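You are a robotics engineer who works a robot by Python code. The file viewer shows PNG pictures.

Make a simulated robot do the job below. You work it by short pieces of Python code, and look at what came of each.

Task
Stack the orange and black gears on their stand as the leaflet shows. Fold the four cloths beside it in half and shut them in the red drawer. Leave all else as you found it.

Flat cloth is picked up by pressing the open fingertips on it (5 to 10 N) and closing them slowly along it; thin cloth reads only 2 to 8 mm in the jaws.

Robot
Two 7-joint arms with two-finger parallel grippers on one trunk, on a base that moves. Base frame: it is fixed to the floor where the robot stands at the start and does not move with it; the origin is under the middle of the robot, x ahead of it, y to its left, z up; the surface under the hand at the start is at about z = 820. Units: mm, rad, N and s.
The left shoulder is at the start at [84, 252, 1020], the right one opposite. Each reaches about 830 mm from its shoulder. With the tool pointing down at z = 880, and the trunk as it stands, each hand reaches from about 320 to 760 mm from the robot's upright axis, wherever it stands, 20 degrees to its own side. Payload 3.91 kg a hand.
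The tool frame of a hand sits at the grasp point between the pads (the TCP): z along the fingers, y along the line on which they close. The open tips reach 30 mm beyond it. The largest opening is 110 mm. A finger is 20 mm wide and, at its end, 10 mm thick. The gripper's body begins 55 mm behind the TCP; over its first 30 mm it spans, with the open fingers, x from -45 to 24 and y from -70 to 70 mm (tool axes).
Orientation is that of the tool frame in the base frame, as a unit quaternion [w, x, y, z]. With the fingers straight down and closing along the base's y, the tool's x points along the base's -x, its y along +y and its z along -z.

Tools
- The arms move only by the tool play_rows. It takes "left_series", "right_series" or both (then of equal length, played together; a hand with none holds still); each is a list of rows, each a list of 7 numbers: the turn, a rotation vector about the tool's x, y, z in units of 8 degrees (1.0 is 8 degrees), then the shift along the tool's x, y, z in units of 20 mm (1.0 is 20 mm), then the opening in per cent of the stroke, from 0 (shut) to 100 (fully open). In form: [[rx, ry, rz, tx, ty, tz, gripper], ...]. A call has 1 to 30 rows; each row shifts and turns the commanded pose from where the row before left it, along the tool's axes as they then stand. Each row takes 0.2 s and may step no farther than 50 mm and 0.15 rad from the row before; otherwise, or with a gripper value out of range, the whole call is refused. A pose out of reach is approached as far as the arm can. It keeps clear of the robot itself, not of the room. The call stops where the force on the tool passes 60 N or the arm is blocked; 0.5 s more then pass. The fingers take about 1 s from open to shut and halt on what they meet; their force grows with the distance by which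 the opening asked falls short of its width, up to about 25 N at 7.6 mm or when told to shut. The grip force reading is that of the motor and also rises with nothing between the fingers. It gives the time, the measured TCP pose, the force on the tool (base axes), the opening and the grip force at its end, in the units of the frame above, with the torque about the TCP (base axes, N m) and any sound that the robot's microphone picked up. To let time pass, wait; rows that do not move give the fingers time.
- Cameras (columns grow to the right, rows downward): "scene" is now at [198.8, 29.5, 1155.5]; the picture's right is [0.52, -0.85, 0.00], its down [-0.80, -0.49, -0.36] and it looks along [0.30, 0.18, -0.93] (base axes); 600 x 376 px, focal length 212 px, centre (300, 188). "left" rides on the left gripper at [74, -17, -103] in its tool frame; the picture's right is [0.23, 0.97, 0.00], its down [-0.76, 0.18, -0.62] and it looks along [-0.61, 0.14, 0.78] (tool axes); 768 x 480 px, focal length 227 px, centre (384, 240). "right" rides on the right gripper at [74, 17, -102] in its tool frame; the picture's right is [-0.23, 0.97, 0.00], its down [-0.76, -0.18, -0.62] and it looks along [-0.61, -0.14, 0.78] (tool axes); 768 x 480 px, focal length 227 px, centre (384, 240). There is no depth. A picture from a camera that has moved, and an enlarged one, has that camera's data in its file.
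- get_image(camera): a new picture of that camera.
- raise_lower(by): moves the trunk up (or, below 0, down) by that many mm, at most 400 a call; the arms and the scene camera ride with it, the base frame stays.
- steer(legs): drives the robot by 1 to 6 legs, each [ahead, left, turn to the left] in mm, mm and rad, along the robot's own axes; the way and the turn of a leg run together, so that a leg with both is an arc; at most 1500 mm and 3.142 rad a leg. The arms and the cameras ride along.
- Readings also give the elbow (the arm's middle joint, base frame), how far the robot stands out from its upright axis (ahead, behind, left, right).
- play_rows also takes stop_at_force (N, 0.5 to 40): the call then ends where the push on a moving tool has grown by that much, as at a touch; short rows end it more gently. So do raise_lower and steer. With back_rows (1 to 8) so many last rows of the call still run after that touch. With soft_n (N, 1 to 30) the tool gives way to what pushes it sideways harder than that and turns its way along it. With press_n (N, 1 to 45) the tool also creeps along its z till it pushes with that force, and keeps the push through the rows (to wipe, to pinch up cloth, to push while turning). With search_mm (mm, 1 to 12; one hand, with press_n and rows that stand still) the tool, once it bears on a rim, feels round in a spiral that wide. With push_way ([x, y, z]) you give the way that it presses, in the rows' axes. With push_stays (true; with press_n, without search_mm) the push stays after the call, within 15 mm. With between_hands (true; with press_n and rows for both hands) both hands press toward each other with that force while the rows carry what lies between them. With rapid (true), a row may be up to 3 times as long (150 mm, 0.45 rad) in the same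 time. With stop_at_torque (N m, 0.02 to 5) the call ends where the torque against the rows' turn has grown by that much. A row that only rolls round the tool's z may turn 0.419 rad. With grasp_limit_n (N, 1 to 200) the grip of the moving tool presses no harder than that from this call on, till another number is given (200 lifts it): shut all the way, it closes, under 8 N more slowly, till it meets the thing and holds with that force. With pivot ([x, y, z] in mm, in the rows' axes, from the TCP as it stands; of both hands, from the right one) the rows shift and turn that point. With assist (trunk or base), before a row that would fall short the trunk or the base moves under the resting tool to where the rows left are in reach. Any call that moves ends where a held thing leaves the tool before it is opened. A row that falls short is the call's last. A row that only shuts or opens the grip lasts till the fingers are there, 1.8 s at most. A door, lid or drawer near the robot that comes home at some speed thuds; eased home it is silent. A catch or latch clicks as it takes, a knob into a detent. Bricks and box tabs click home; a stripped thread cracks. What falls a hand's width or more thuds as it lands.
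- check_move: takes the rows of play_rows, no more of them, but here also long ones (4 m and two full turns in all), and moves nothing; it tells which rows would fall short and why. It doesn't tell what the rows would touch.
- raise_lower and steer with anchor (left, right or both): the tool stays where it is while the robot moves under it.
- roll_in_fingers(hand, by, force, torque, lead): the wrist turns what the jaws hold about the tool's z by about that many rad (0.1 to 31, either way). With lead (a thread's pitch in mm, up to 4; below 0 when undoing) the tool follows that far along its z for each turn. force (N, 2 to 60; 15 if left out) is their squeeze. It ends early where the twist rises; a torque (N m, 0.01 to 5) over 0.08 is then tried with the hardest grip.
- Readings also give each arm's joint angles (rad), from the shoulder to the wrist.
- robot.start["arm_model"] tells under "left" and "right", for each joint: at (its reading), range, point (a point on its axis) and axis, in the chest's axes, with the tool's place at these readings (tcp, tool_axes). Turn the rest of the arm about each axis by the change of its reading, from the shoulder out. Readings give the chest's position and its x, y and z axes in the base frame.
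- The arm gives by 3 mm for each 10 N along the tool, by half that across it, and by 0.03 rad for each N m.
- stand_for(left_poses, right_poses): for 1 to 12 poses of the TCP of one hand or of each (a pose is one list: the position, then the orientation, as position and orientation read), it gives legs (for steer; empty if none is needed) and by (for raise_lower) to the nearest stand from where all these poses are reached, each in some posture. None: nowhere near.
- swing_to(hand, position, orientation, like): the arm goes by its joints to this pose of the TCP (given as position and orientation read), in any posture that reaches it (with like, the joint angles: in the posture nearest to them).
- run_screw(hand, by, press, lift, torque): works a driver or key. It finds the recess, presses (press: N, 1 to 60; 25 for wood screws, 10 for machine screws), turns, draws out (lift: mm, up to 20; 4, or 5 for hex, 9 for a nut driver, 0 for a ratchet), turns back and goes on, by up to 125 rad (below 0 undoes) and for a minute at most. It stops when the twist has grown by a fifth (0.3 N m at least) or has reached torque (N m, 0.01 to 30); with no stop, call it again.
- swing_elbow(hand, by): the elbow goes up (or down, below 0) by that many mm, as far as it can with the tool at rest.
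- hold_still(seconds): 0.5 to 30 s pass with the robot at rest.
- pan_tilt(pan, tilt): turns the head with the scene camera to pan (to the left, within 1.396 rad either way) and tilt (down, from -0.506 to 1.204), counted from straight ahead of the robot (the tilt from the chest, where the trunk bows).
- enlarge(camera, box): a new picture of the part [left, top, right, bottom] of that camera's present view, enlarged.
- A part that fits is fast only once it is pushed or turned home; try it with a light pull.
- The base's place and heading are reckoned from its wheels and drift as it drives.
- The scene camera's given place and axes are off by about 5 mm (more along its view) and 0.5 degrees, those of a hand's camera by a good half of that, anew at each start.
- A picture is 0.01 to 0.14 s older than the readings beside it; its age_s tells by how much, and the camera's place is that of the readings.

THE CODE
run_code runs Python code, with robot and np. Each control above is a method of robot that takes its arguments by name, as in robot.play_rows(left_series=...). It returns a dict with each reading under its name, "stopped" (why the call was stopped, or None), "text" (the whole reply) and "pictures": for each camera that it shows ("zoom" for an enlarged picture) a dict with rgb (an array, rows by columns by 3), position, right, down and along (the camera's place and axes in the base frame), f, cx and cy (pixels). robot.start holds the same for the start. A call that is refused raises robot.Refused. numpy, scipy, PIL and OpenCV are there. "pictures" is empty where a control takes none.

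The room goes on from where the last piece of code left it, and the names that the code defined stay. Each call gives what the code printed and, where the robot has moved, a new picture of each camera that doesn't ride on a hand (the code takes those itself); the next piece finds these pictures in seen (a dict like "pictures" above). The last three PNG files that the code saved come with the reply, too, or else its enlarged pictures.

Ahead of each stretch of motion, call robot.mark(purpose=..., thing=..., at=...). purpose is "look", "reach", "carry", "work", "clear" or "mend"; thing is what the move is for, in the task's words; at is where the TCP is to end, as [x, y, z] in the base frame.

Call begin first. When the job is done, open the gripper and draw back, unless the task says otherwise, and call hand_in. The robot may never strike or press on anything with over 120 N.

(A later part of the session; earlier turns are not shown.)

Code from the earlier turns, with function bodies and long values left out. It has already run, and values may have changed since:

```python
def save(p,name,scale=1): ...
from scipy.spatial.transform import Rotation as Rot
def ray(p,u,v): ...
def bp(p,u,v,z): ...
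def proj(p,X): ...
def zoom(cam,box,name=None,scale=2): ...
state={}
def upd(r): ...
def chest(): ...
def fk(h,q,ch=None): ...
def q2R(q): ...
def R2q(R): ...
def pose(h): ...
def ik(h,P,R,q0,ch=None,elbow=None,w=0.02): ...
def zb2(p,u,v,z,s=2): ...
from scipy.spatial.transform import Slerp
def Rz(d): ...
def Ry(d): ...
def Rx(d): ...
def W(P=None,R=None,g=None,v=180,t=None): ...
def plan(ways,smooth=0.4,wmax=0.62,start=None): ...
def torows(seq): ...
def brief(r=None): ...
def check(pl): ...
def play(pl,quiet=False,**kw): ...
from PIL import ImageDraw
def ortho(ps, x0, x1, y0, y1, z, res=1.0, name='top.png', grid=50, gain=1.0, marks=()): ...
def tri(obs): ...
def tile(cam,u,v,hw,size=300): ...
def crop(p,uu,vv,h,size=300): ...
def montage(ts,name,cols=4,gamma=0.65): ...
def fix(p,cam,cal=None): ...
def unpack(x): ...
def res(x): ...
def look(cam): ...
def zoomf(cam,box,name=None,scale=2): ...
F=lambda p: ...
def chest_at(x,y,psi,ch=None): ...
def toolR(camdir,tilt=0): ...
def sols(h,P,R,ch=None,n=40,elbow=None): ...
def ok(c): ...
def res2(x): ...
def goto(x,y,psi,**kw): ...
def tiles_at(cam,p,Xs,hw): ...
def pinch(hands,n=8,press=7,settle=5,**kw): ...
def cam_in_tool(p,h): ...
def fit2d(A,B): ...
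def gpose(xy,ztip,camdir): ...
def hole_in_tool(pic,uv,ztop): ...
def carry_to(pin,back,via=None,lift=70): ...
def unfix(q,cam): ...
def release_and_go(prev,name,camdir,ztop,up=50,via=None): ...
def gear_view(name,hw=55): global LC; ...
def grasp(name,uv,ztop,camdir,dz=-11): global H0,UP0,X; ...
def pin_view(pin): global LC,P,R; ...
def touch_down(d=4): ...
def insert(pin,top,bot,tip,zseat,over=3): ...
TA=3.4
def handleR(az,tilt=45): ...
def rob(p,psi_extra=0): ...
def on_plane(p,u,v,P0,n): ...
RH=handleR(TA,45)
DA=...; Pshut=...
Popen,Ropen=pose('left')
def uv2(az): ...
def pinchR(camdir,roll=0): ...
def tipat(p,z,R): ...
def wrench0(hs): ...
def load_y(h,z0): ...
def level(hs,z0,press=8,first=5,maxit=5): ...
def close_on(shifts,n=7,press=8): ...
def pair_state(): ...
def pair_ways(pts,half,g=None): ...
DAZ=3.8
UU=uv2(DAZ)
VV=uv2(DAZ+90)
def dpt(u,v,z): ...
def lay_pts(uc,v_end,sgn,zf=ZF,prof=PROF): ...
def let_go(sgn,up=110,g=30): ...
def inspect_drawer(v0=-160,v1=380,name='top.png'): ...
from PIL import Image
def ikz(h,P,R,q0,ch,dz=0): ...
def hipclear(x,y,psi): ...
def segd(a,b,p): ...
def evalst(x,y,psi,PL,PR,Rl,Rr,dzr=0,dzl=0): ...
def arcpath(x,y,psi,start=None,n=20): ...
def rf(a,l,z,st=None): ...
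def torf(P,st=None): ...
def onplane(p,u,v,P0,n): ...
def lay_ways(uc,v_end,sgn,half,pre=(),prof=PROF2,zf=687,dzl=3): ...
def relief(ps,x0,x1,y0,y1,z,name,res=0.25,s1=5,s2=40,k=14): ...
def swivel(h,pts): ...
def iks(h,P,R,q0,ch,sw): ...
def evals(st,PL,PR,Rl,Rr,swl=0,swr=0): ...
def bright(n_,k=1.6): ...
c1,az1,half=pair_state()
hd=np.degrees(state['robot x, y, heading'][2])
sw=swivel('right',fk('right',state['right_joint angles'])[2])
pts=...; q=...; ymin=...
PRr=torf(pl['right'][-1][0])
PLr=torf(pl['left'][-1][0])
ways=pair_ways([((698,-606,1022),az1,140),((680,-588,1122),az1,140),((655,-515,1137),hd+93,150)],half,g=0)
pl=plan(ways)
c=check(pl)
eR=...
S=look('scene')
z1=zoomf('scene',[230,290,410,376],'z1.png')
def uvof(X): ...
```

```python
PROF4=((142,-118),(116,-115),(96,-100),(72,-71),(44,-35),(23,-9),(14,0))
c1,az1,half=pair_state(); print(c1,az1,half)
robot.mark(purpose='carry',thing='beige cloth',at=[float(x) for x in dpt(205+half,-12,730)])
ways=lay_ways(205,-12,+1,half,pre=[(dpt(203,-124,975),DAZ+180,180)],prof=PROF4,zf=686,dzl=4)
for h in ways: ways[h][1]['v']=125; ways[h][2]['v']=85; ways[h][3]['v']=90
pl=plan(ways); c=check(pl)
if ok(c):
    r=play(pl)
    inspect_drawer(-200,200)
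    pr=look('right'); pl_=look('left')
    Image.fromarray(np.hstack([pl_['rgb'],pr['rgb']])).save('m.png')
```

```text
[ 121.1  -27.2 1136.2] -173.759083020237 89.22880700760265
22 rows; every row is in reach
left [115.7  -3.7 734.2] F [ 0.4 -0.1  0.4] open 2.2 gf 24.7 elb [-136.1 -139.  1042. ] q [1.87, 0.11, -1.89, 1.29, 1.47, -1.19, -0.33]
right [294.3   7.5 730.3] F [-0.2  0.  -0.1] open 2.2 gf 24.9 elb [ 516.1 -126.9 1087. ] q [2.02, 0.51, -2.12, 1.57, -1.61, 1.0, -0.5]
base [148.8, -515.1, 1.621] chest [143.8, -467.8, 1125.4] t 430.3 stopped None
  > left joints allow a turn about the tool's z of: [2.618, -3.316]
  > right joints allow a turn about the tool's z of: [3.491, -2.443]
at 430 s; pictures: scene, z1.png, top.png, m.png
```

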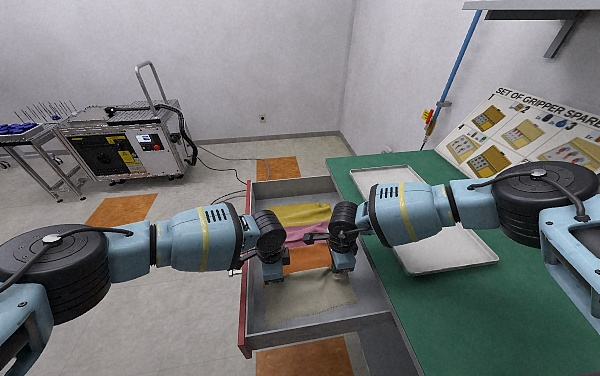

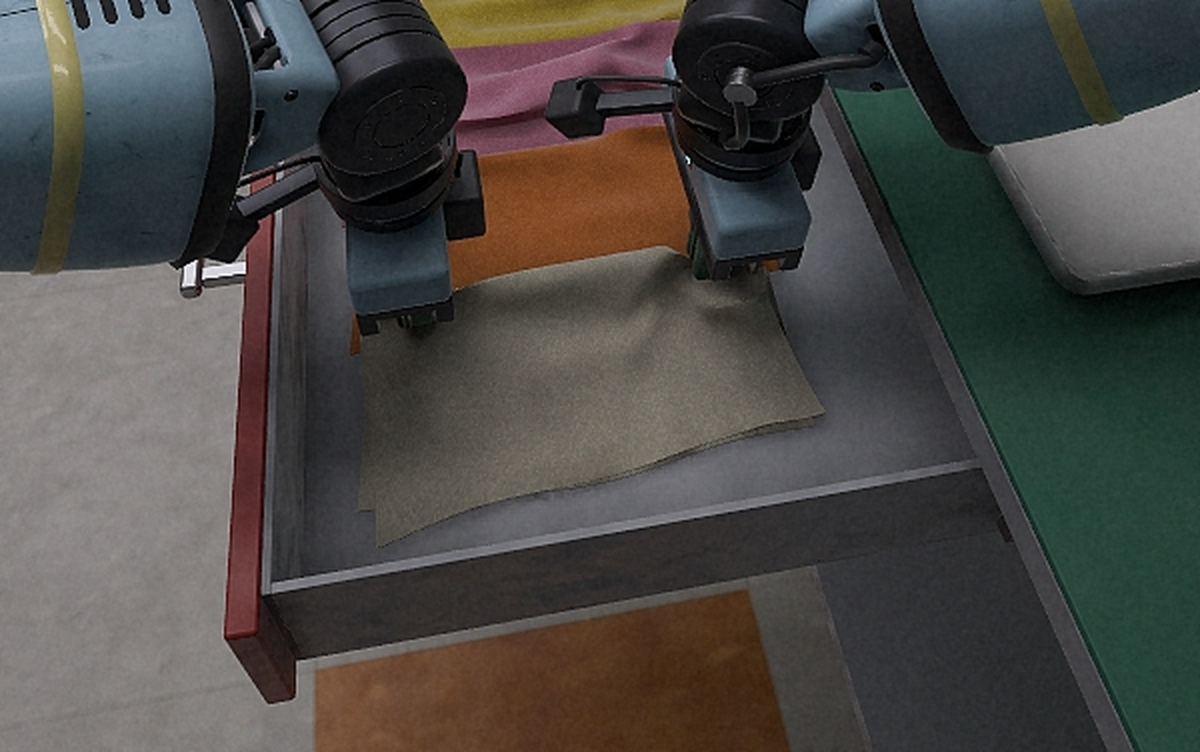

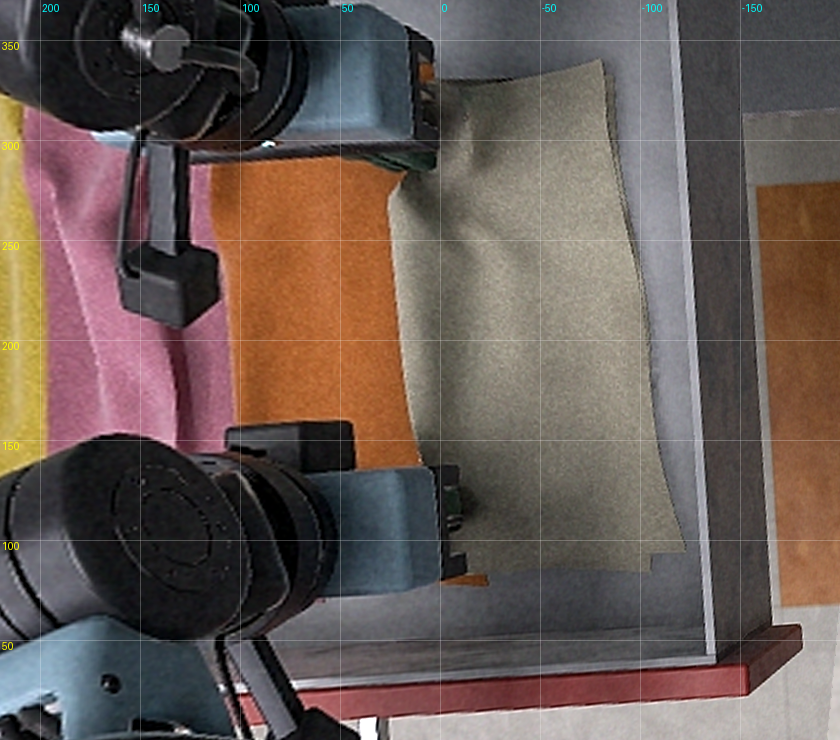

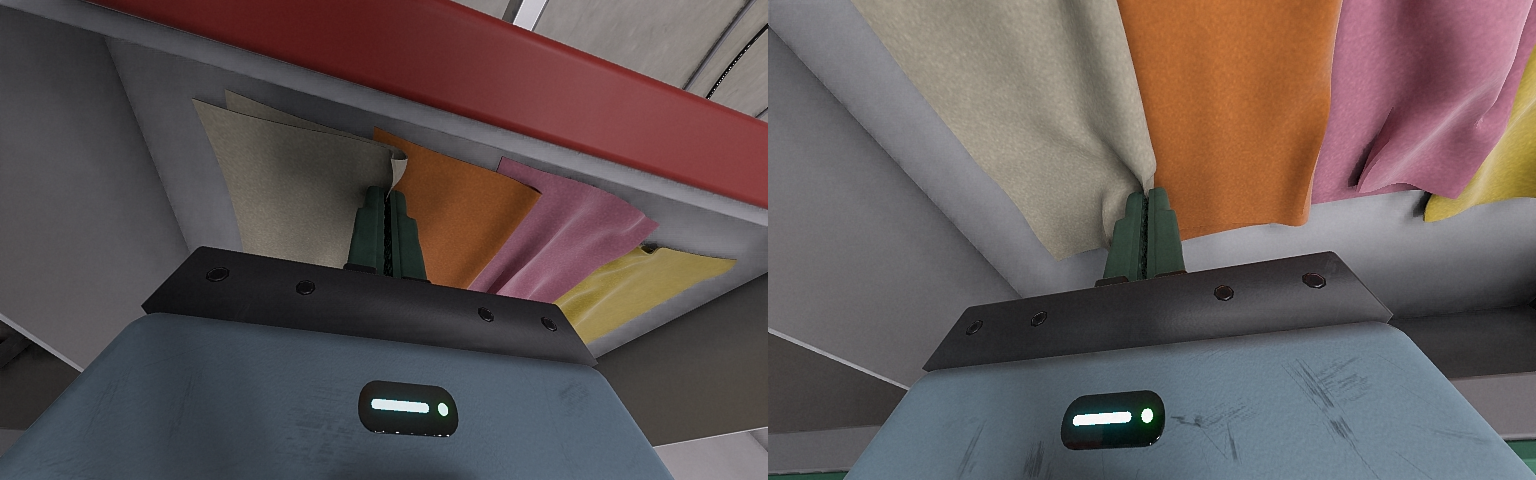

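```python
robot.mark(purpose='clear',thing='beige cloth',at=[292,35,865])
r=let_go(+1,up=135)
inspect_drawer(-200,380)
pr=look('right'); pl_=look('left')
Image.fromarray(np.hstack([pl_['rgb'],pr['rgb']])).save('m.png')
```

```text
left [114.8  23.3 869.1] F [ 0.4  0.  -0.1] open 40.3 gf 0.1 elb [-146.  -132.  1114.1] q [2.08, 0.14, -1.77, 1.34, 1.63, -1.39, -0.37]
right [292.7  34.9 865.8] F [ 0.6 -0.1 -0.1] open 41.7 gf 0.0 elb [ 531.  -134.  1157.1] q [2.25, 0.56, -2.01, 1.62, -1.42, 1.22, -0.58]
base [148.8, -515.1, 1.621] chest [143.7, -467.7, 1125.4] t 432.8 stopped None
  > left joints allow a turn about the tool's z of: [2.618, -3.316]
  > right joints allow a turn about the tool's z of: [3.665, -2.443]
at 433 s; pictures: scene, z1.png, top.png, m.png
```

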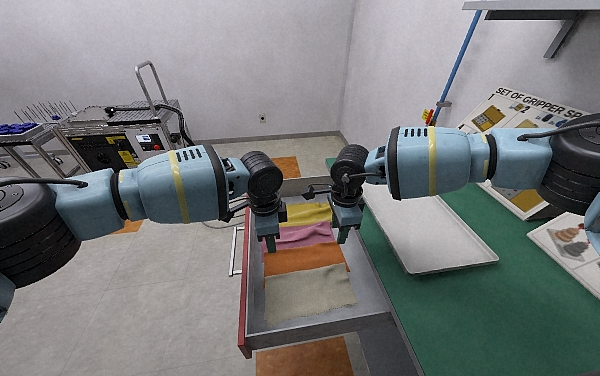

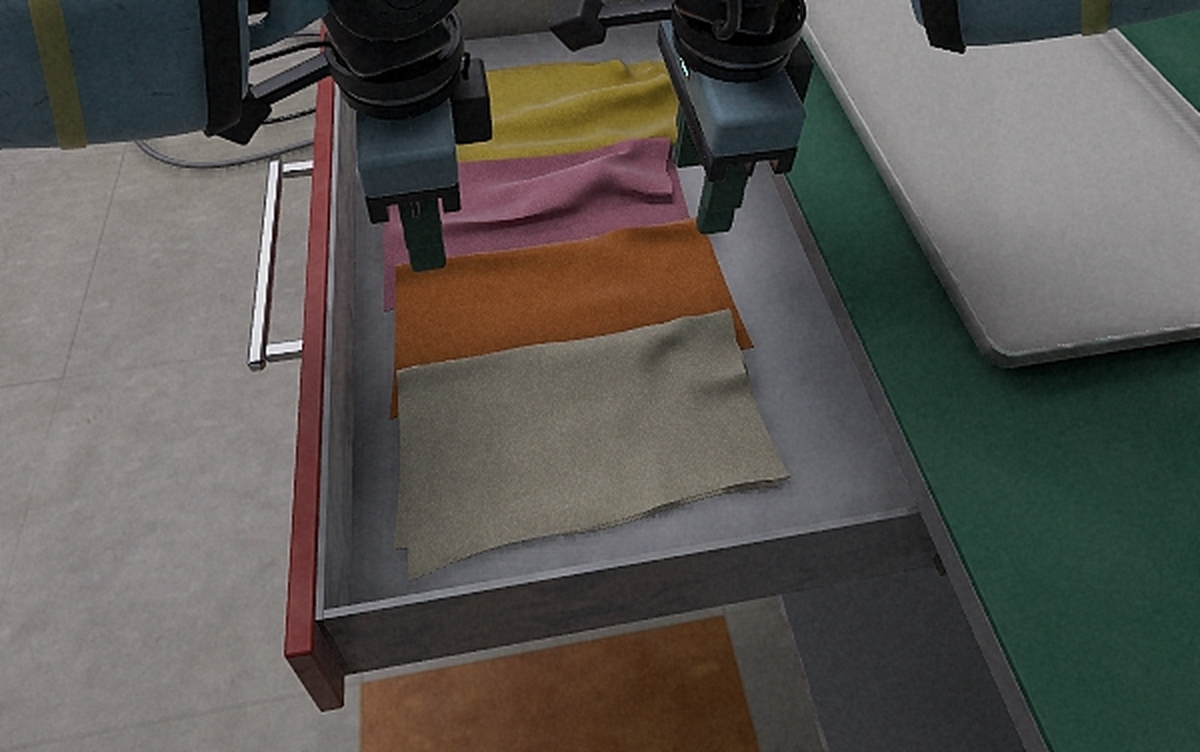

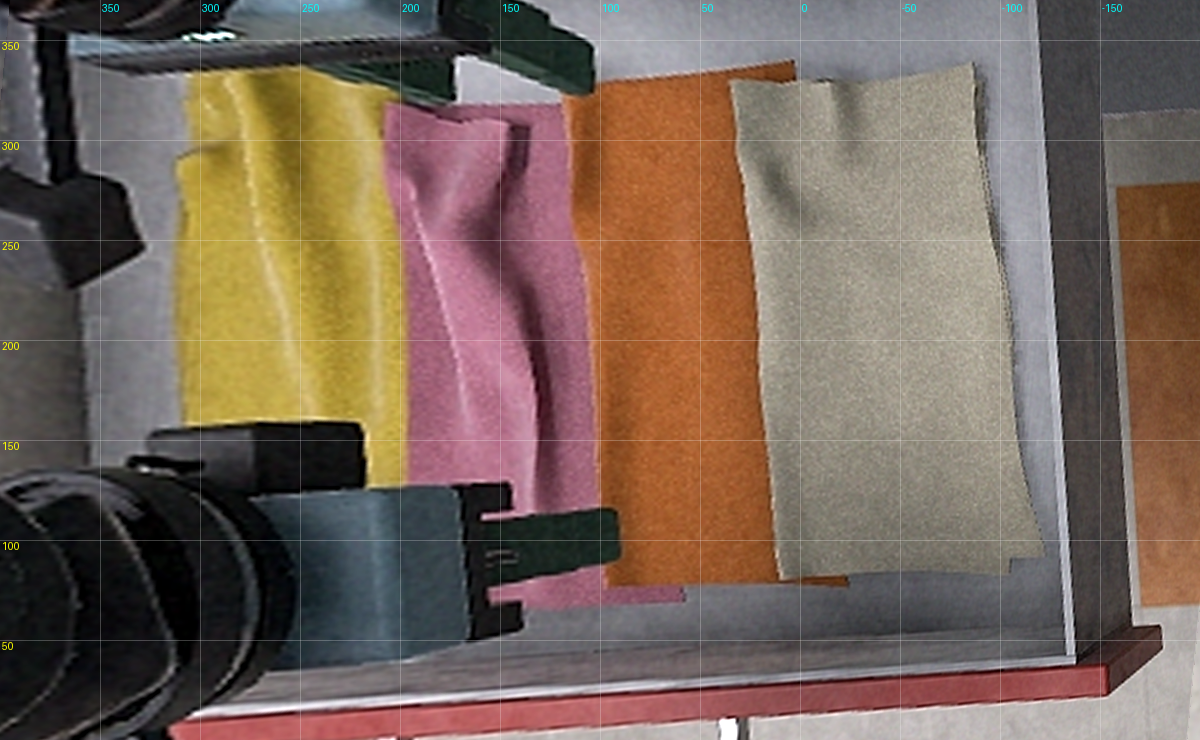

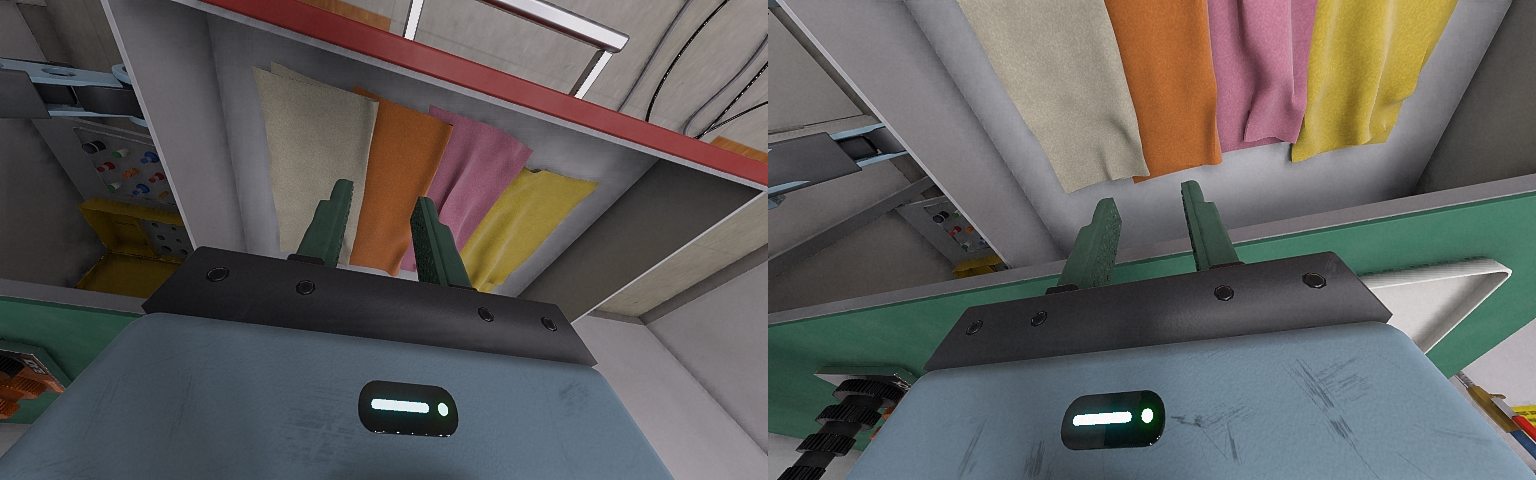

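```python
print(RH.round(3),Pshut,Popen,DA,TA)
S=look('scene'); zh=zoomf('scene',[195,205,295,290],'zh.png'); bright('zh.png',1.3)
zl=zoomf('left',[380,0,660,110],'zl.png')
print(zh['rgb'].shape,zl['rgb'].shape)
```

```text
[[ 0.1 -0.7  0.7]
 [-1.  -0.   0. ]
 [ 0.  -0.7 -0.7]] [300.1 114.2 743.6] [-39.5  91.2 743.6] [1.  0.1 0. ] 3.4
(376, 600, 3) (480, 768, 3)
at 433 s; pictures: zh.png, zl.png
```

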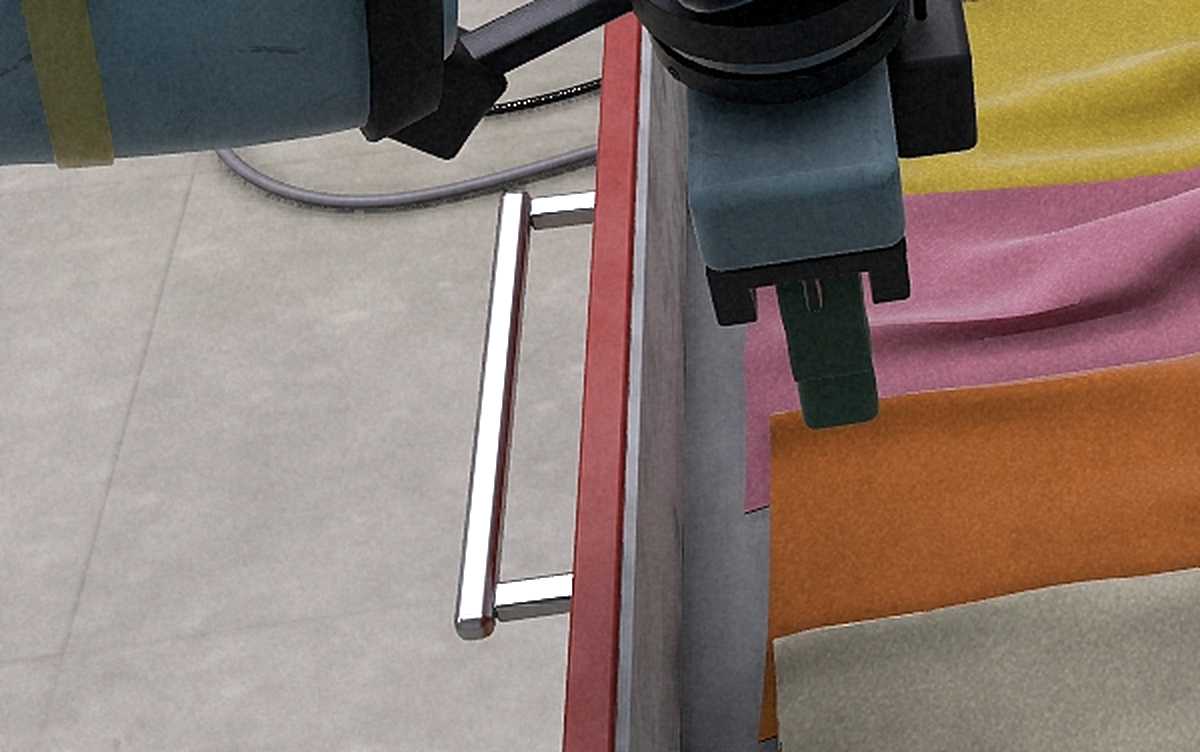

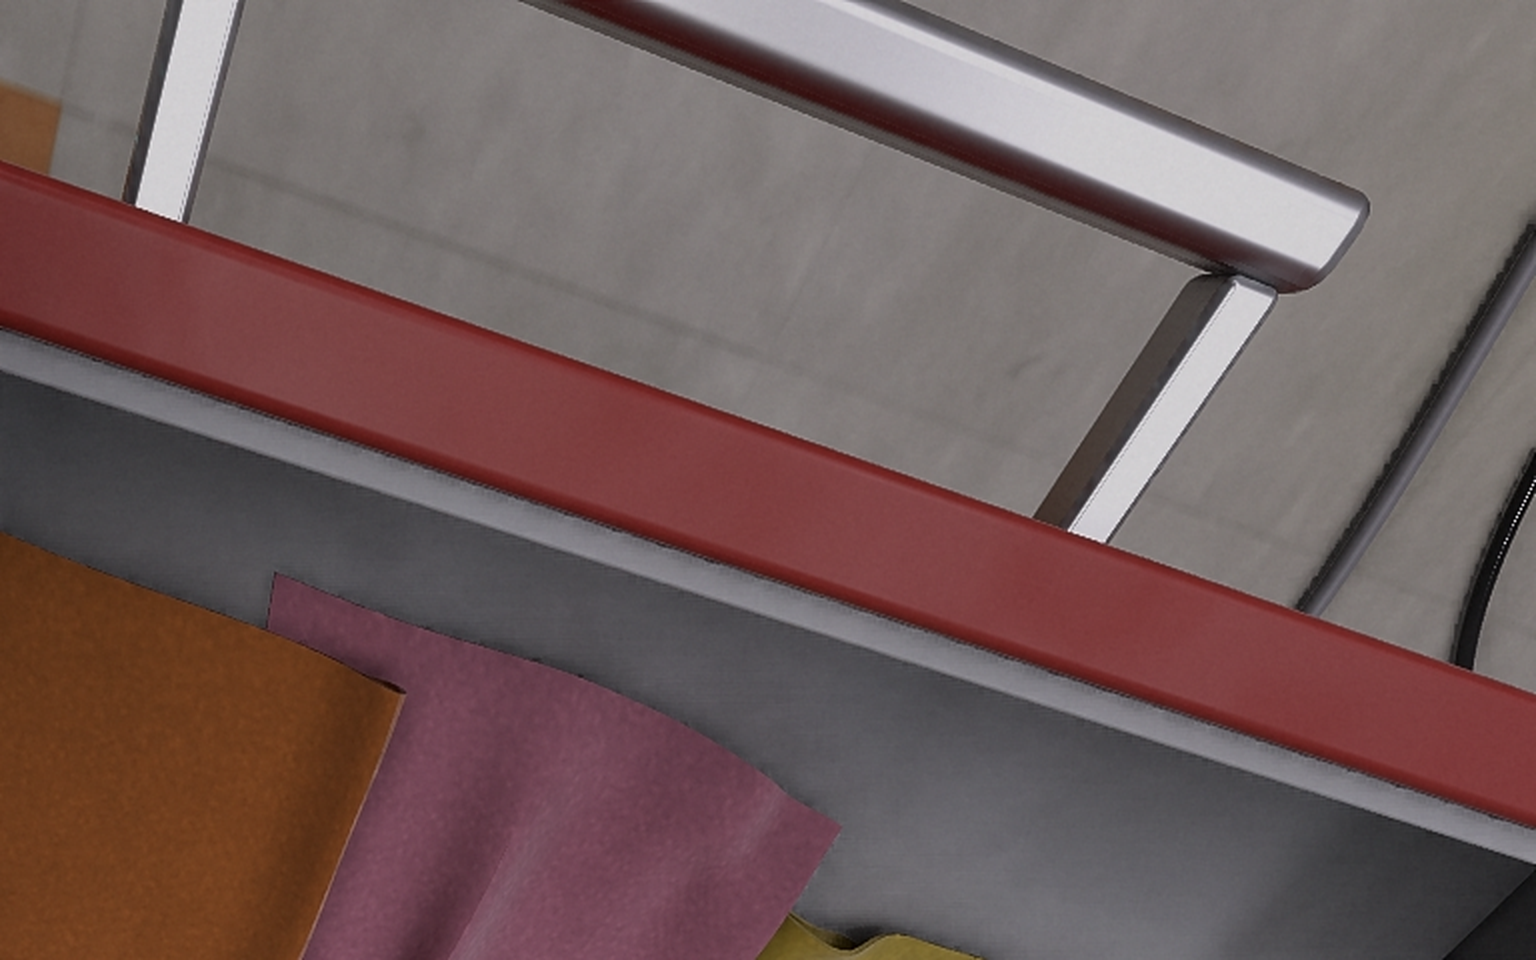

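```python
Xf,e=tri([(zh,515/2,195/2),(zl,1340/2,228/2)]); print('far end top',Xf.round(1),e)
Xn=bp(zh,474/2,620/2,Xf[2]); print('near end top',Xn.round(1), 'az',np.degrees(np.arctan2(*(Xf-Xn)[1::-1])))
bar=(Xf+Xn)/2-[0,0,6.5]; print('bar',bar.round(1))
RH2=handleR(3.6,45); Pg=bar-15*RH2[:,2]; Ps=Pg+DA*340; print(Pg,Ps,DA)
qL=np.array(state['left_joint angles']); qR=np.array(state['right_joint angles'])
bx,by,bh=state['robot x, y, heading']
for st in((bx,by,np.degrees(bh)),(143,-410,92.9),(140,-420,85)):
    for off in(0,-30):
        print('off',off)
        for P in(Pg-60*RH2[:,2],Pg,Ps): evals(st,P+VV*off,None,RH2,None,7,0)
```

```text
far end top [-39.2 226.  673.4] [1.6, 1.6]
near end top [-25.7  35.6 673.4] az 94.05569738733627
bar [-32.4 130.8 666.9]
[-43.  130.1 677.5] [296.4 150.3 677.5] [1.  0.1 0. ]
off 0
(148.8, -515.1, np.float64(92.87645859070645)): hip 323 knee x 249
   left err 5.9 d 643 sw 7 elb [-166. -164.  981.] pin 666 q [1.66, 0.21, -1.7, 0.19, 2.53, -1.27, -0.33]
(148.8, -515.1, np.float64(92.87645859070645)): hip 323 knee x 249
   left err 21.6 d 643 sw 7 elb [-142. -169.  962.] pin 664 q [1.6, 0.14, -1.72, 0.19, 2.56, -1.14, -0.33]
(148.8, -515.1, np.float64(92.87645859070645)): hip 323 knee x 249
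   left err 98.8 d 643 sw 7 elb [  22. -193.  970.] pin 565 q [1.6, -0.37, -1.95, 0.19, 2.57, -0.63, 0.09]
off -30
(148.8, -515.1, np.float64(92.87645859070645)): hip 323 knee x 249
   left err 0.0 d 621 sw 7 elb [-246. -187.  989.] pin 666 q [1.65, 0.46, -1.64, 0.71, 2.41, -1.07, -0.15]
(148.8, -515.1, np.float64(92.87645859070645)): hip 323 knee x 249
   left err 0.0 d 637 sw 7 elb [-186. -177.  962.] pin 666 q [1.59, 0.28, -1.67, 0.46, 2.47, -1.07, -0.25]
(148.8, -515.1, np.float64(92.87645859070645)): hip 323 knee x 249
   left err 71.9 d 643 sw 7 elb [  25. -196.  967.] pin 560 q [1.59, -0.38, -1.97, 0.19, 2.58, -0.66, 0.08]
off 0
(143, -410, 92.9): hip 218 knee x 243
   left err 0.0 d 555 sw 7 elb [-329. -133.  996.] pin 673 q [1.61, 0.74, -1.63, 1.25, 2.25, -0.85, 0.05]
(143, -410, 92.9): hip 218 knee x 243
   left err 0.0 d 572 sw 7 elb [-293. -116.  971.] pin 673 q [1.56, 0.6, -1.67, 1.13, 2.28, -0.78, 0.01]
(143, -410, 92.9): hip 218 knee x 243
   left err 6.3 d 643 sw 6 elb [ 21. -97. 960.] pin 610 q [1.56, -0.38, -1.95, 0.24, 2.54, -0.72, 0.1]
off -30
(143, -410, 92.9): hip 218 knee x 243
   left err 0.0 d 529 sw 7 elb [-348. -152.  997.] pin 673 q [1.58, 0.81, -1.62, 1.4, 2.19, -0.79, 0.11]
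(143, -410, 92.9): hip 218 knee x 243
   left err 0.0 d 547 sw 7 elb [-314. -132.  973.] pin 673 q [1.54, 0.68, -1.67, 1.29, 2.2, -0.71, 0.09]
(143, -410, 92.9): hip 218 knee x 243
   left err 0.0 d 626 sw 7 elb [-29. -73. 965.] pin 649 q [1.61, -0.22, -1.96, 0.64, 2.38, -0.53, 0.32]
off 0
(140, -420, 85): hip 211 knee x 266
   left err 0.0 d 535 sw 7 elb [-341. -126.  996.] pin 670 q [1.49, 0.93, -1.51, 1.36, 2.2, -0.82, 0.09]
(140, -420, 85): hip 211 knee x 266
   left err 0.0 d 552 sw 7 elb [-307. -107.  972.] pin 670 q [1.47, 0.8, -1.56, 1.26, 2.22, -0.73, 0.06]
(140, -420, 85): hip 211 knee x 266
   left err 0.0 d 626 sw 7 elb [-28. -47. 965.] pin 654 q [1.62, -0.08, -1.89, 0.64, 2.39, -0.55, 0.3]
off -30
(140, -420, 85): hip 211 knee x 266
   left err 0.0 d 509 sw 7 elb [-358. -146.  997.] pin 670 q [1.44, 1.0, -1.47, 1.5, 2.13, -0.77, 0.15]
(140, -420, 85): hip 211 knee x 266
   left err 0.0 d 527 sw 7 elb [-326. -124.  973.] pin 670 q [1.43, 0.87, -1.55, 1.41, 2.14, -0.67, 0.13]
(140, -420, 85): hip 211 knee x 266
   left err 0.0 d 605 sw 7 elb [-55. -39. 969.] pin 664 q [1.64, -0.0, -1.91, 0.88, 2.21, -0.43, 0.52]
at 433 s; pictures: none, as the robot has not moved
```

```python
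Xf=bp(zh,515/2,195/2,737.5); Xn=bp(zh,474/2,620/2,737.5); print(Xf.round(1),Xn.round(1),bp(zl,1340/2,228/2,737.5).round(1))
bar=(Xf+Xn)/2-[0,0,6.5]; print('bar',bar.round(1))
Pg=bar-15*RH2[:,2]; Ps=Pg+DA*340; print(Pg,Ps,DA.round(4))
for st in((143,-405,92.9),(140,-415,88)):
    for off in(0,-15):
        print('off',off)
        for P in(Pg-60*RH2[:,2],Pg,Ps): evals(st,P+VV*off,None,RH2,None,7,0)
```

```text
[-17.7 171.4 737.5] [ -7.    0.2 737.5] [-22.9 177.5 737.5]
bar [-12.4  85.8 731. ]
[-22.9  85.2 741.6] [316.5 105.3 741.6] [1.  0.1 0. ]
off 0
(143, -405, 92.9): hip 213 knee x 243
   left err 0.0 d 479 sw 7 elb [-371. -155. 1034.] pin 674 q [1.71, 0.91, -1.67, 1.65, 2.1, -0.76, 0.34]
(143, -405, 92.9): hip 213 knee x 243
   left err 0.0 d 495 sw 7 elb [-341. -132. 1010.] pin 674 q [1.66, 0.78, -1.71, 1.57, 2.07, -0.66, 0.35]
(143, -405, 92.9): hip 213 knee x 243
   left err 0.0 d 591 sw 7 elb [ -61.  -44. 1004.] pin 637 q [1.75, -0.13, -1.92, 1.0, 2.04, -0.47, 0.78]
off -15
(143, -405, 92.9): hip 213 knee x 243
   left err 0.0 d 465 sw 7 elb [-377. -164. 1034.] pin 674 q [1.7, 0.94, -1.67, 1.71, 2.07, -0.74, 0.37]
(143, -405, 92.9): hip 213 knee x 243
   left err 0.0 d 482 sw 7 elb [-348. -139. 1010.] pin 674 q [1.65, 0.81, -1.72, 1.64, 2.02, -0.64, 0.4]
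(143, -405, 92.9): hip 213 knee x 243
   left err 0.0 d 580 sw 7 elb [ -68.  -42. 1005.] pin 625 q [1.76, -0.11, -1.93, 1.08, 1.93, -0.43, 0.9]
off 0
(140, -415, 88): hip 213 knee x 256
   left err 0.0 d 469 sw 7 elb [-375. -152. 1034.] pin 673 q [1.65, 1.02, -1.61, 1.7, 2.08, -0.75, 0.36]
(140, -415, 88): hip 213 knee x 256
   left err 0.0 d 485 sw 7 elb [-346. -128. 1010.] pin 673 q [1.61, 0.89, -1.66, 1.62, 2.04, -0.65, 0.38]
(140, -415, 88): hip 213 knee x 256
   left err 0.0 d 581 sw 7 elb [ -67.  -30. 1005.] pin 637 q [1.76, -0.02, -1.9, 1.07, 1.95, -0.44, 0.88]
off -15
(140, -415, 88): hip 213 knee x 256
   left err 0.0 d 455 sw 7 elb [-381. -161. 1034.] pin 673 q [1.63, 1.05, -1.6, 1.76, 2.04, -0.73, 0.39]
(140, -415, 88): hip 213 knee x 256
   left err 0.0 d 472 sw 7 elb [-352. -135. 1010.] pin 673 q [1.59, 0.92, -1.66, 1.68, 1.99, -0.62, 0.42]
(140, -415, 88): hip 213 knee x 256
   left err 0.0 d 570 sw 7 elb [ -74.  -29. 1006.] pin 625 q [1.76, -0.0, -1.91, 1.15, 1.84, -0.41, 1.0]
at 433 s; pictures: none, as the robot has not moved
```

```python
robot.mark(purpose='reach',thing='red drawer',at=[float(x) for x in Pg])
r=goto(143,-408,92.9)
S=look('scene'); zh=zoomf('scene',[195,235,295,335],'zh.png'); bright('zh.png',1.3)
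print(proj(S,[Xf,Xn]), proj(zh,[Xf,Xn])*2)
```

```text
left [108.  132.7 868.7] F [ 0.1 -0.2  0.1] open 40.3 gf 0.1 elb [-152.1  -24.  1114.1] q [2.08, 0.14, -1.76, 1.34, 1.63, -1.39, -0.37]
right [285.8 144.2 865.1] F [ 0.3  0.  -0.6] open 41.7 gf 0.0 elb [ 523.9  -24.8 1157. ] q [2.25, 0.56, -2.01, 1.62, -1.42, 1.22, -0.58]
base [143.1, -407.7, 1.624] chest [137.8, -358.5, 1125.4] t 434.3 stopped None
[600.0, 300.0, 340.0, 480.0]
[[232.7 255.1]
 [226.4 318.3]] [[507.2 151.5]
 [460.3 626.6]]
at 434 s; pictures: scene, zh.png
```

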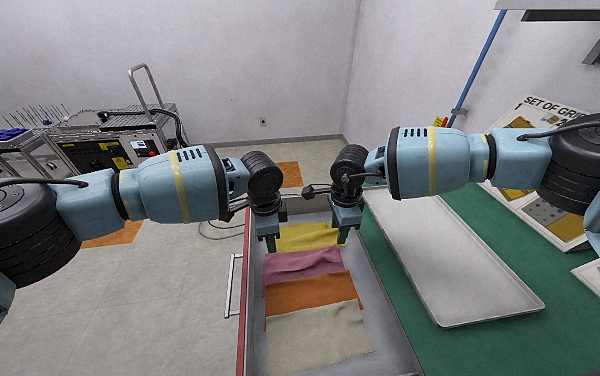

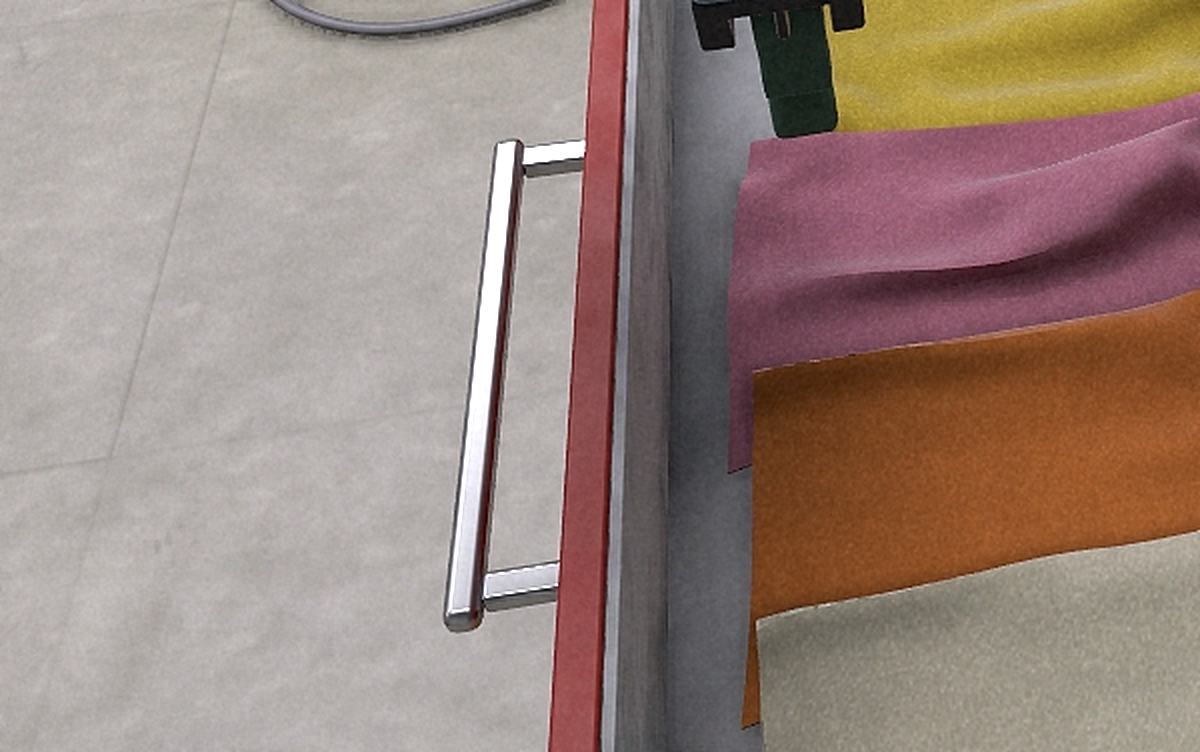

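```python
Xf=bp(zh,509/2,141/2,737.5); Xn=bp(zh,463/2,612/2,737.5); bar=(Xf+Xn)/2-[2.5,0,6.5]; Pg=bar-15*RH2[:,2]; print(bar,Pg)
PL0,RL0=pose('left'); PR0,RR0=pose('right')
Rm=Slerp([0,1],Rot.from_matrix([RL0,RH2]))(0.6).as_matrix()
ways={'left':[W((-30,108,868),Rm,34,v=170),W(Pg-85*RH2[:,2]+[0,0,8],RH2,34,v=150),W(Pg-45*RH2[:,2],RH2,34,v=90)],
      'right':[W((385,115,925),RR0,38,v=170),W((425,100,940),RR0,38,v=150),W((425,100,940),RR0,38,v=150)]}
pl=plan(ways,wmax=0.68); c=check(pl)
if ok(c):
    r=play(pl)
    pl_=look('left'); im=Image.fromarray(pl_['rgb']).resize((1152,720)); d=ImageDraw.Draw(im)
    for t in np.linspace(-85,85,9):
        u,v=proj(pl_,[bar+VV*t])[0]*1.5; d.ellipse([u-3,v-3,u+3,v+3],fill=(0,255,0))
    im.save('l.png')
```

```text
[-14.8  90.3 731. ] [-25.4  89.6 741.6]
18 rows; every row is in reach
left [-57.4  87.8 773.5] F [ 0.8  0.5 -0.5] open 37.5 gf 0.1 elb [-362.  -152.9 1019.1] q [1.66, 0.87, -1.61, 1.61, 2.07, -0.77, 0.34]
right [424.7  99.6 939.8] F [ 0.4 -0.2 -0.8] open 41.7 gf 0.2 elb [ 640.  -116.2 1181. ] q [2.46, 0.99, -2.03, 1.87, -1.41, 1.39, -0.76]
base [143.1, -407.3, 1.624] chest [137.9, -358.6, 1124.6] t 438.2 stopped None
  > left joints allow a turn about the tool's z of: [3.316, -3.142]
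  > right joints allow a turn about the tool's z of: [3.84, -2.269]
at 438 s; pictures: scene, l.png
```

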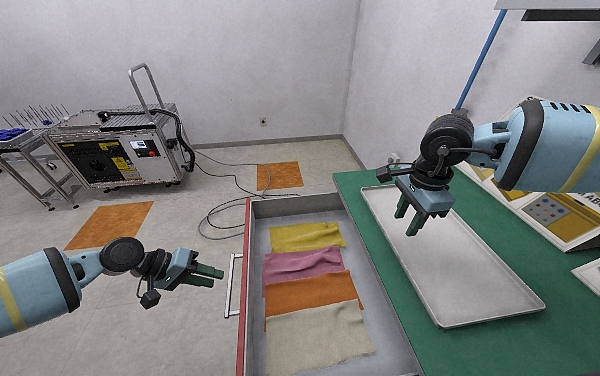

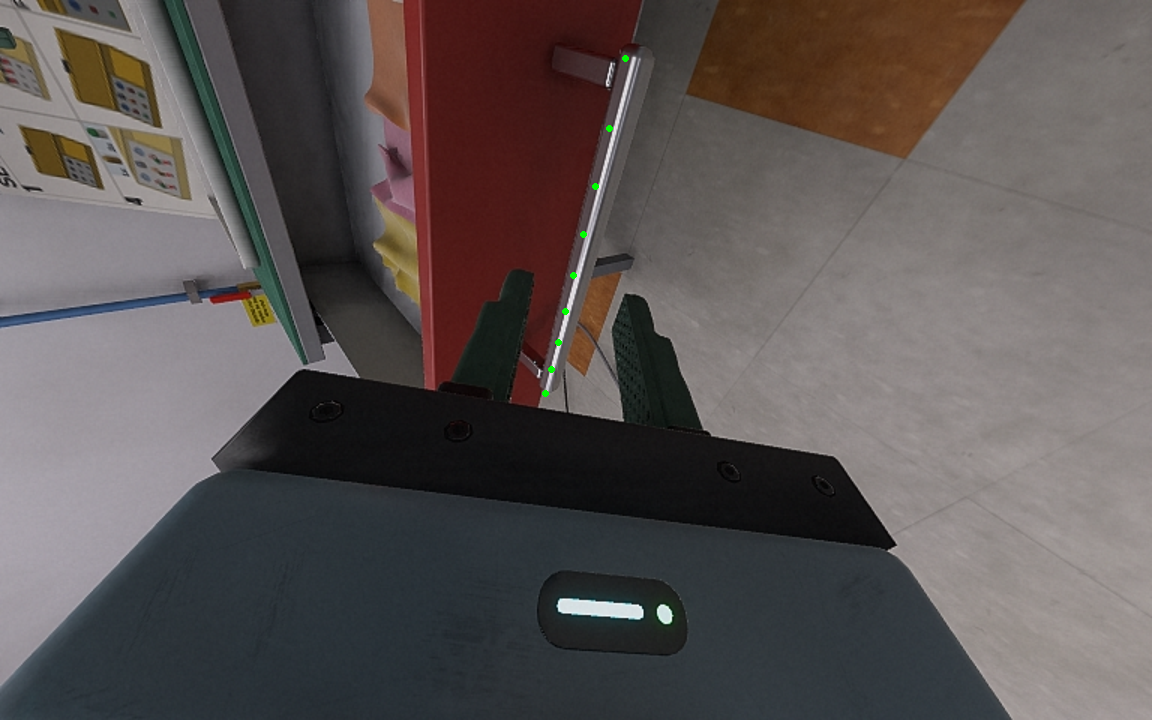

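```python
Pg=Pg+2*RH2[:,1]
z0=wrench0(['left'])
pl=plan({'left':[W(Pg-20*RH2[:,2],RH2,32,v=70),W(Pg,RH2,30,v=50),W(Pg,RH2,0,t=0.8),W(t=0.2)]},smooth=0.2)
r=play(pl)
pl_=look('left'); save(pl_,'l.png',1.3)
```

```text
left [-26.6  89.  740.4] F [ 0.5  1.3 -0.6] open 16.8 gf 22.3 elb [-340.  -137.1  999. ] q [1.61, 0.78, -1.63, 1.55, 2.01, -0.72, 0.37]
right [424.7  99.6 939.7] F [ 0.4 -0.2 -0.7] open 41.7 gf 0.0 elb [ 640.  -116.1 1180. ] q [2.46, 0.99, -2.03, 1.87, -1.41, 1.39, -0.76]
base [143.1, -407.3, 1.624] chest [137.9, -358.6, 1124.6] t 441.2 stopped None
  > left_mean force: [0.47, 0.92, -0.28]
  > right_mean force: [0.21, -0.12, -0.48]
  > left joints allow a turn about the tool's z of: [3.491, -3.142]
at 441 s; pictures: scene, l.png
```

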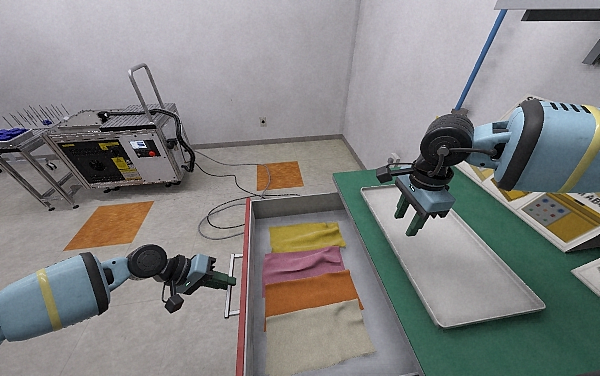

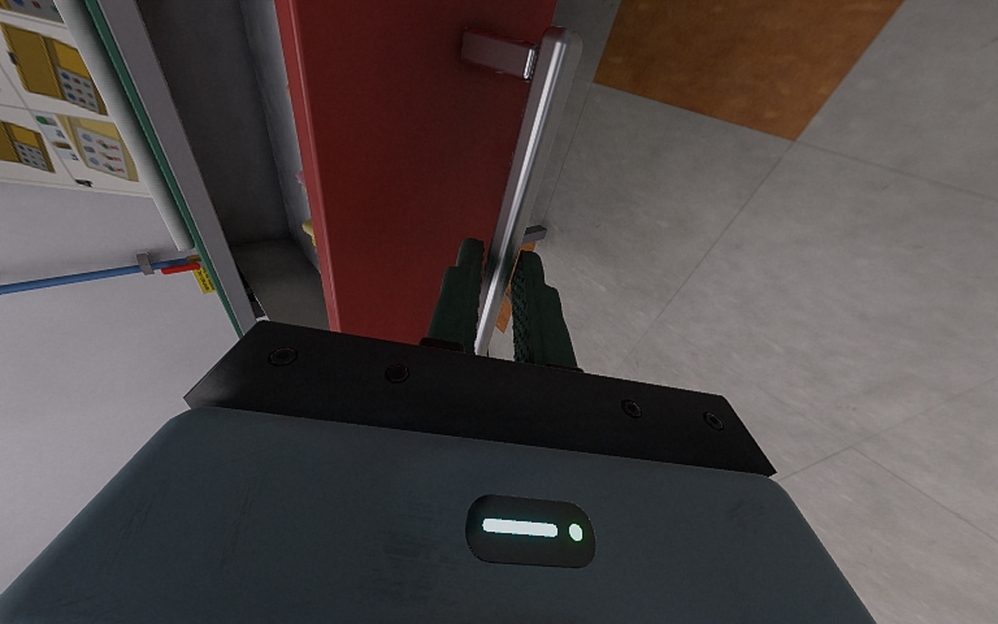

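```python
DA2=uv2(3.8); P0,R0=pose('left'); Pgrip=P0.copy()
robot.mark(purpose='work',thing='red drawer',at=[float(x) for x in P0+DA2*340])
pl=plan({'left':[W(P0+DA2*140,R0,0,v=85)]},smooth=0.8); c=check(pl)
if ok(c):
    r=play(pl,soft_n=6)
    S=look('scene'); z1=zoomf('scene',[240,190,440,376],'z1.png'); bright('z1.png',1.3)
    ortho([S,z1],140,510,-160,400,690,res=0.5,gain=1.4,name='top.png')
```

```text
13 rows; every row is in reach
left [111.3  97.2 740.4] F [-3.3 -3.8 -0.2] open 16.8 gf 22.2 elb [-253.9  -81.2  985. ] q [1.65, 0.47, -1.69, 1.48, 1.8, -0.61, 0.71]
right [424.4  99.4 939.9] F [ 0.4 -0.3 -0.7] open 41.7 gf 0.1 elb [ 640.1 -116.4 1180.9] q [2.46, 0.99, -2.03, 1.87, -1.41, 1.39, -0.76]
base [143.1, -407.3, 1.624] chest [137.6, -358.9, 1124.6] t 444.1 stopped None
  > left joints allow a turn about the tool's z of: [3.665, -2.967]
at 444 s; pictures: scene, z1.png, top.png
```

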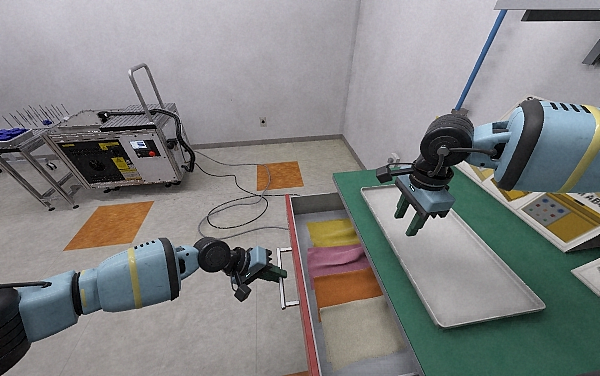

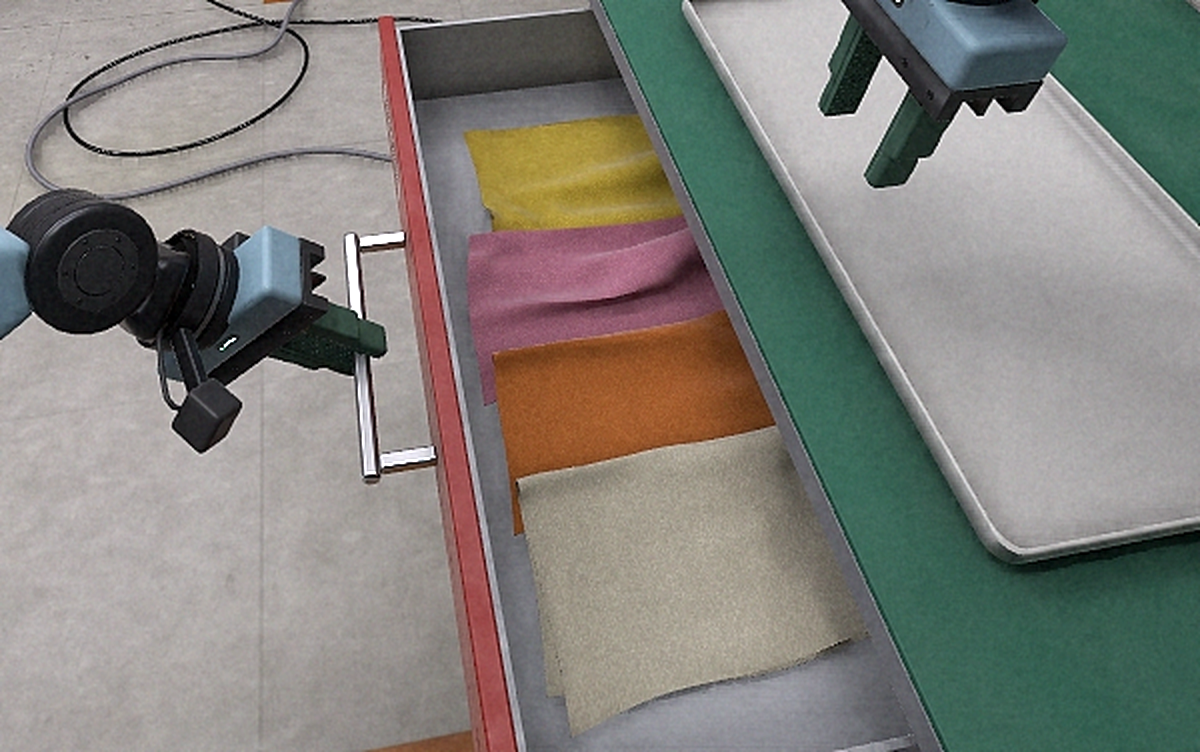

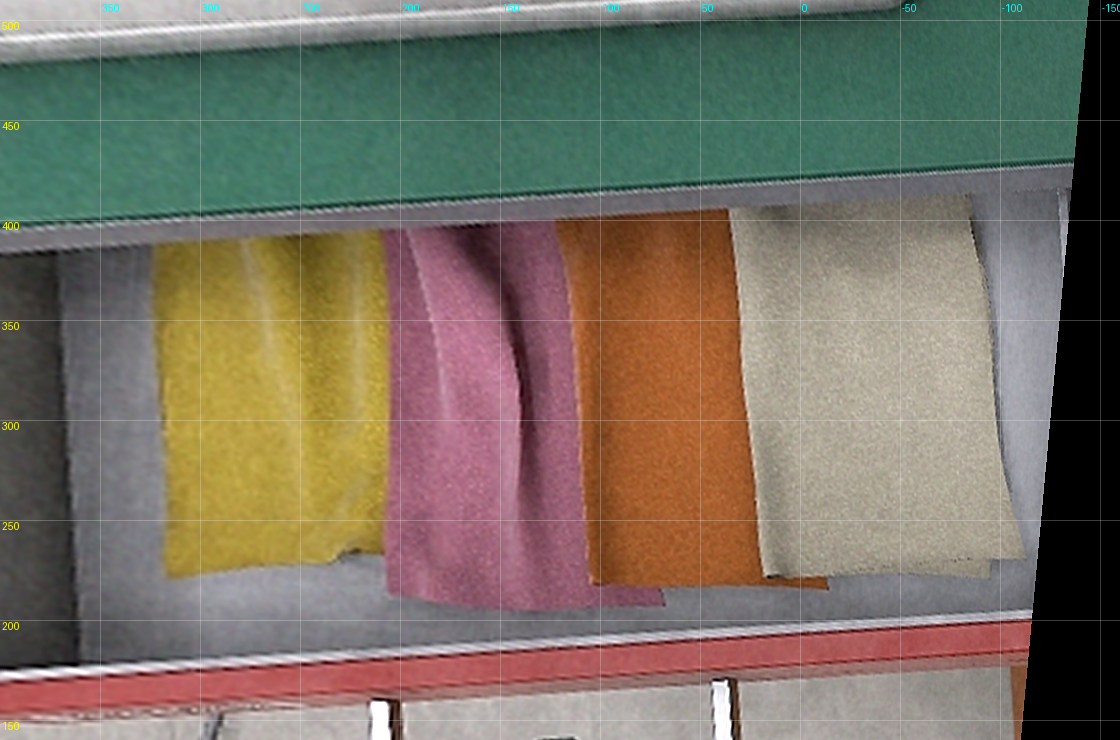

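```python
DA2=uv2(3.3); P1,R1=pose('left'); done=(P1-Pgrip)@DA2; print(done)
pl=plan({'left':[W(P1+DA2*(322-done),R1,0,v=95)]},smooth=0.8); c=check(pl)
if ok(c):
    r=play(pl,soft_n=6)
    P2,R2=pose('left'); print('travel',(P2-Pgrip)@DA2)
    if not r['stopped']:
        pl=plan({'left':[W(P2+DA2*32,R2,0,v=16)]},smooth=0.2)
        r=play(pl,stop_at_force=9); print('travel',(pose('left')[0]-Pgrip)@DA2)
    pl_=look('left'); save(pl_,'l.png',1.3)
```

```text
138.14336153214296
14 rows; every row is in reach
left [295.7 107.9 741.3] F [-3.  -5.7 -3. ] open 16.8 gf 21.9 elb [-84.9 -57.1 967.9] q [1.62, -0.05, -1.64, 1.03, 1.71, -0.65, 0.83]
right [424.6  99.4 939.9] F [ 0.5  0.  -0.4] open 41.7 gf 0.0 elb [ 640.1 -116.4 1180.9] q [2.46, 0.99, -2.03, 1.87, -1.41, 1.39, -0.76]
base [143.1, -407.3, 1.624] chest [137.8, -358.9, 1124.6] t 447.3 stopped None
  > left joints allow a turn about the tool's z of: [3.84, -2.269]
travel 322.8535276042371
left [313.6 109.3 741.6] F [-5.2 -2.9  3.5] open 16.8 gf 22.6 elb [-63.  -60.1 968. ] q [1.61, -0.12, -1.63, 0.95, 1.71, -0.67, 0.81]
right [424.4  99.2 940. ] F [ 0.2 -0.2 -0.3] open 41.7 gf 0.0 elb [ 640.  -116.  1180.2] q [2.46, 0.99, -2.03, 1.87, -1.41, 1.39, -0.76]
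base [143.2, -407.2, 1.624] chest [137.4, -359.1, 1124.6] t 449.6 stopped stopped in row 9 (left hand): the force on the tool changed by as much as was asked; the commanded pose now lies on the row's line, as far along as the tool got
  > left joints allow a turn about the tool's z of: [3.665, -2.269]
  > heard: thud
  > stopped in row 9 (left hand): the force on the tool changed by as much as was asked; the commanded pose now lies on the row's line, as far along as the tool got
travel 340.8044357593717
at 450 s; pictures: scene, l.png
```

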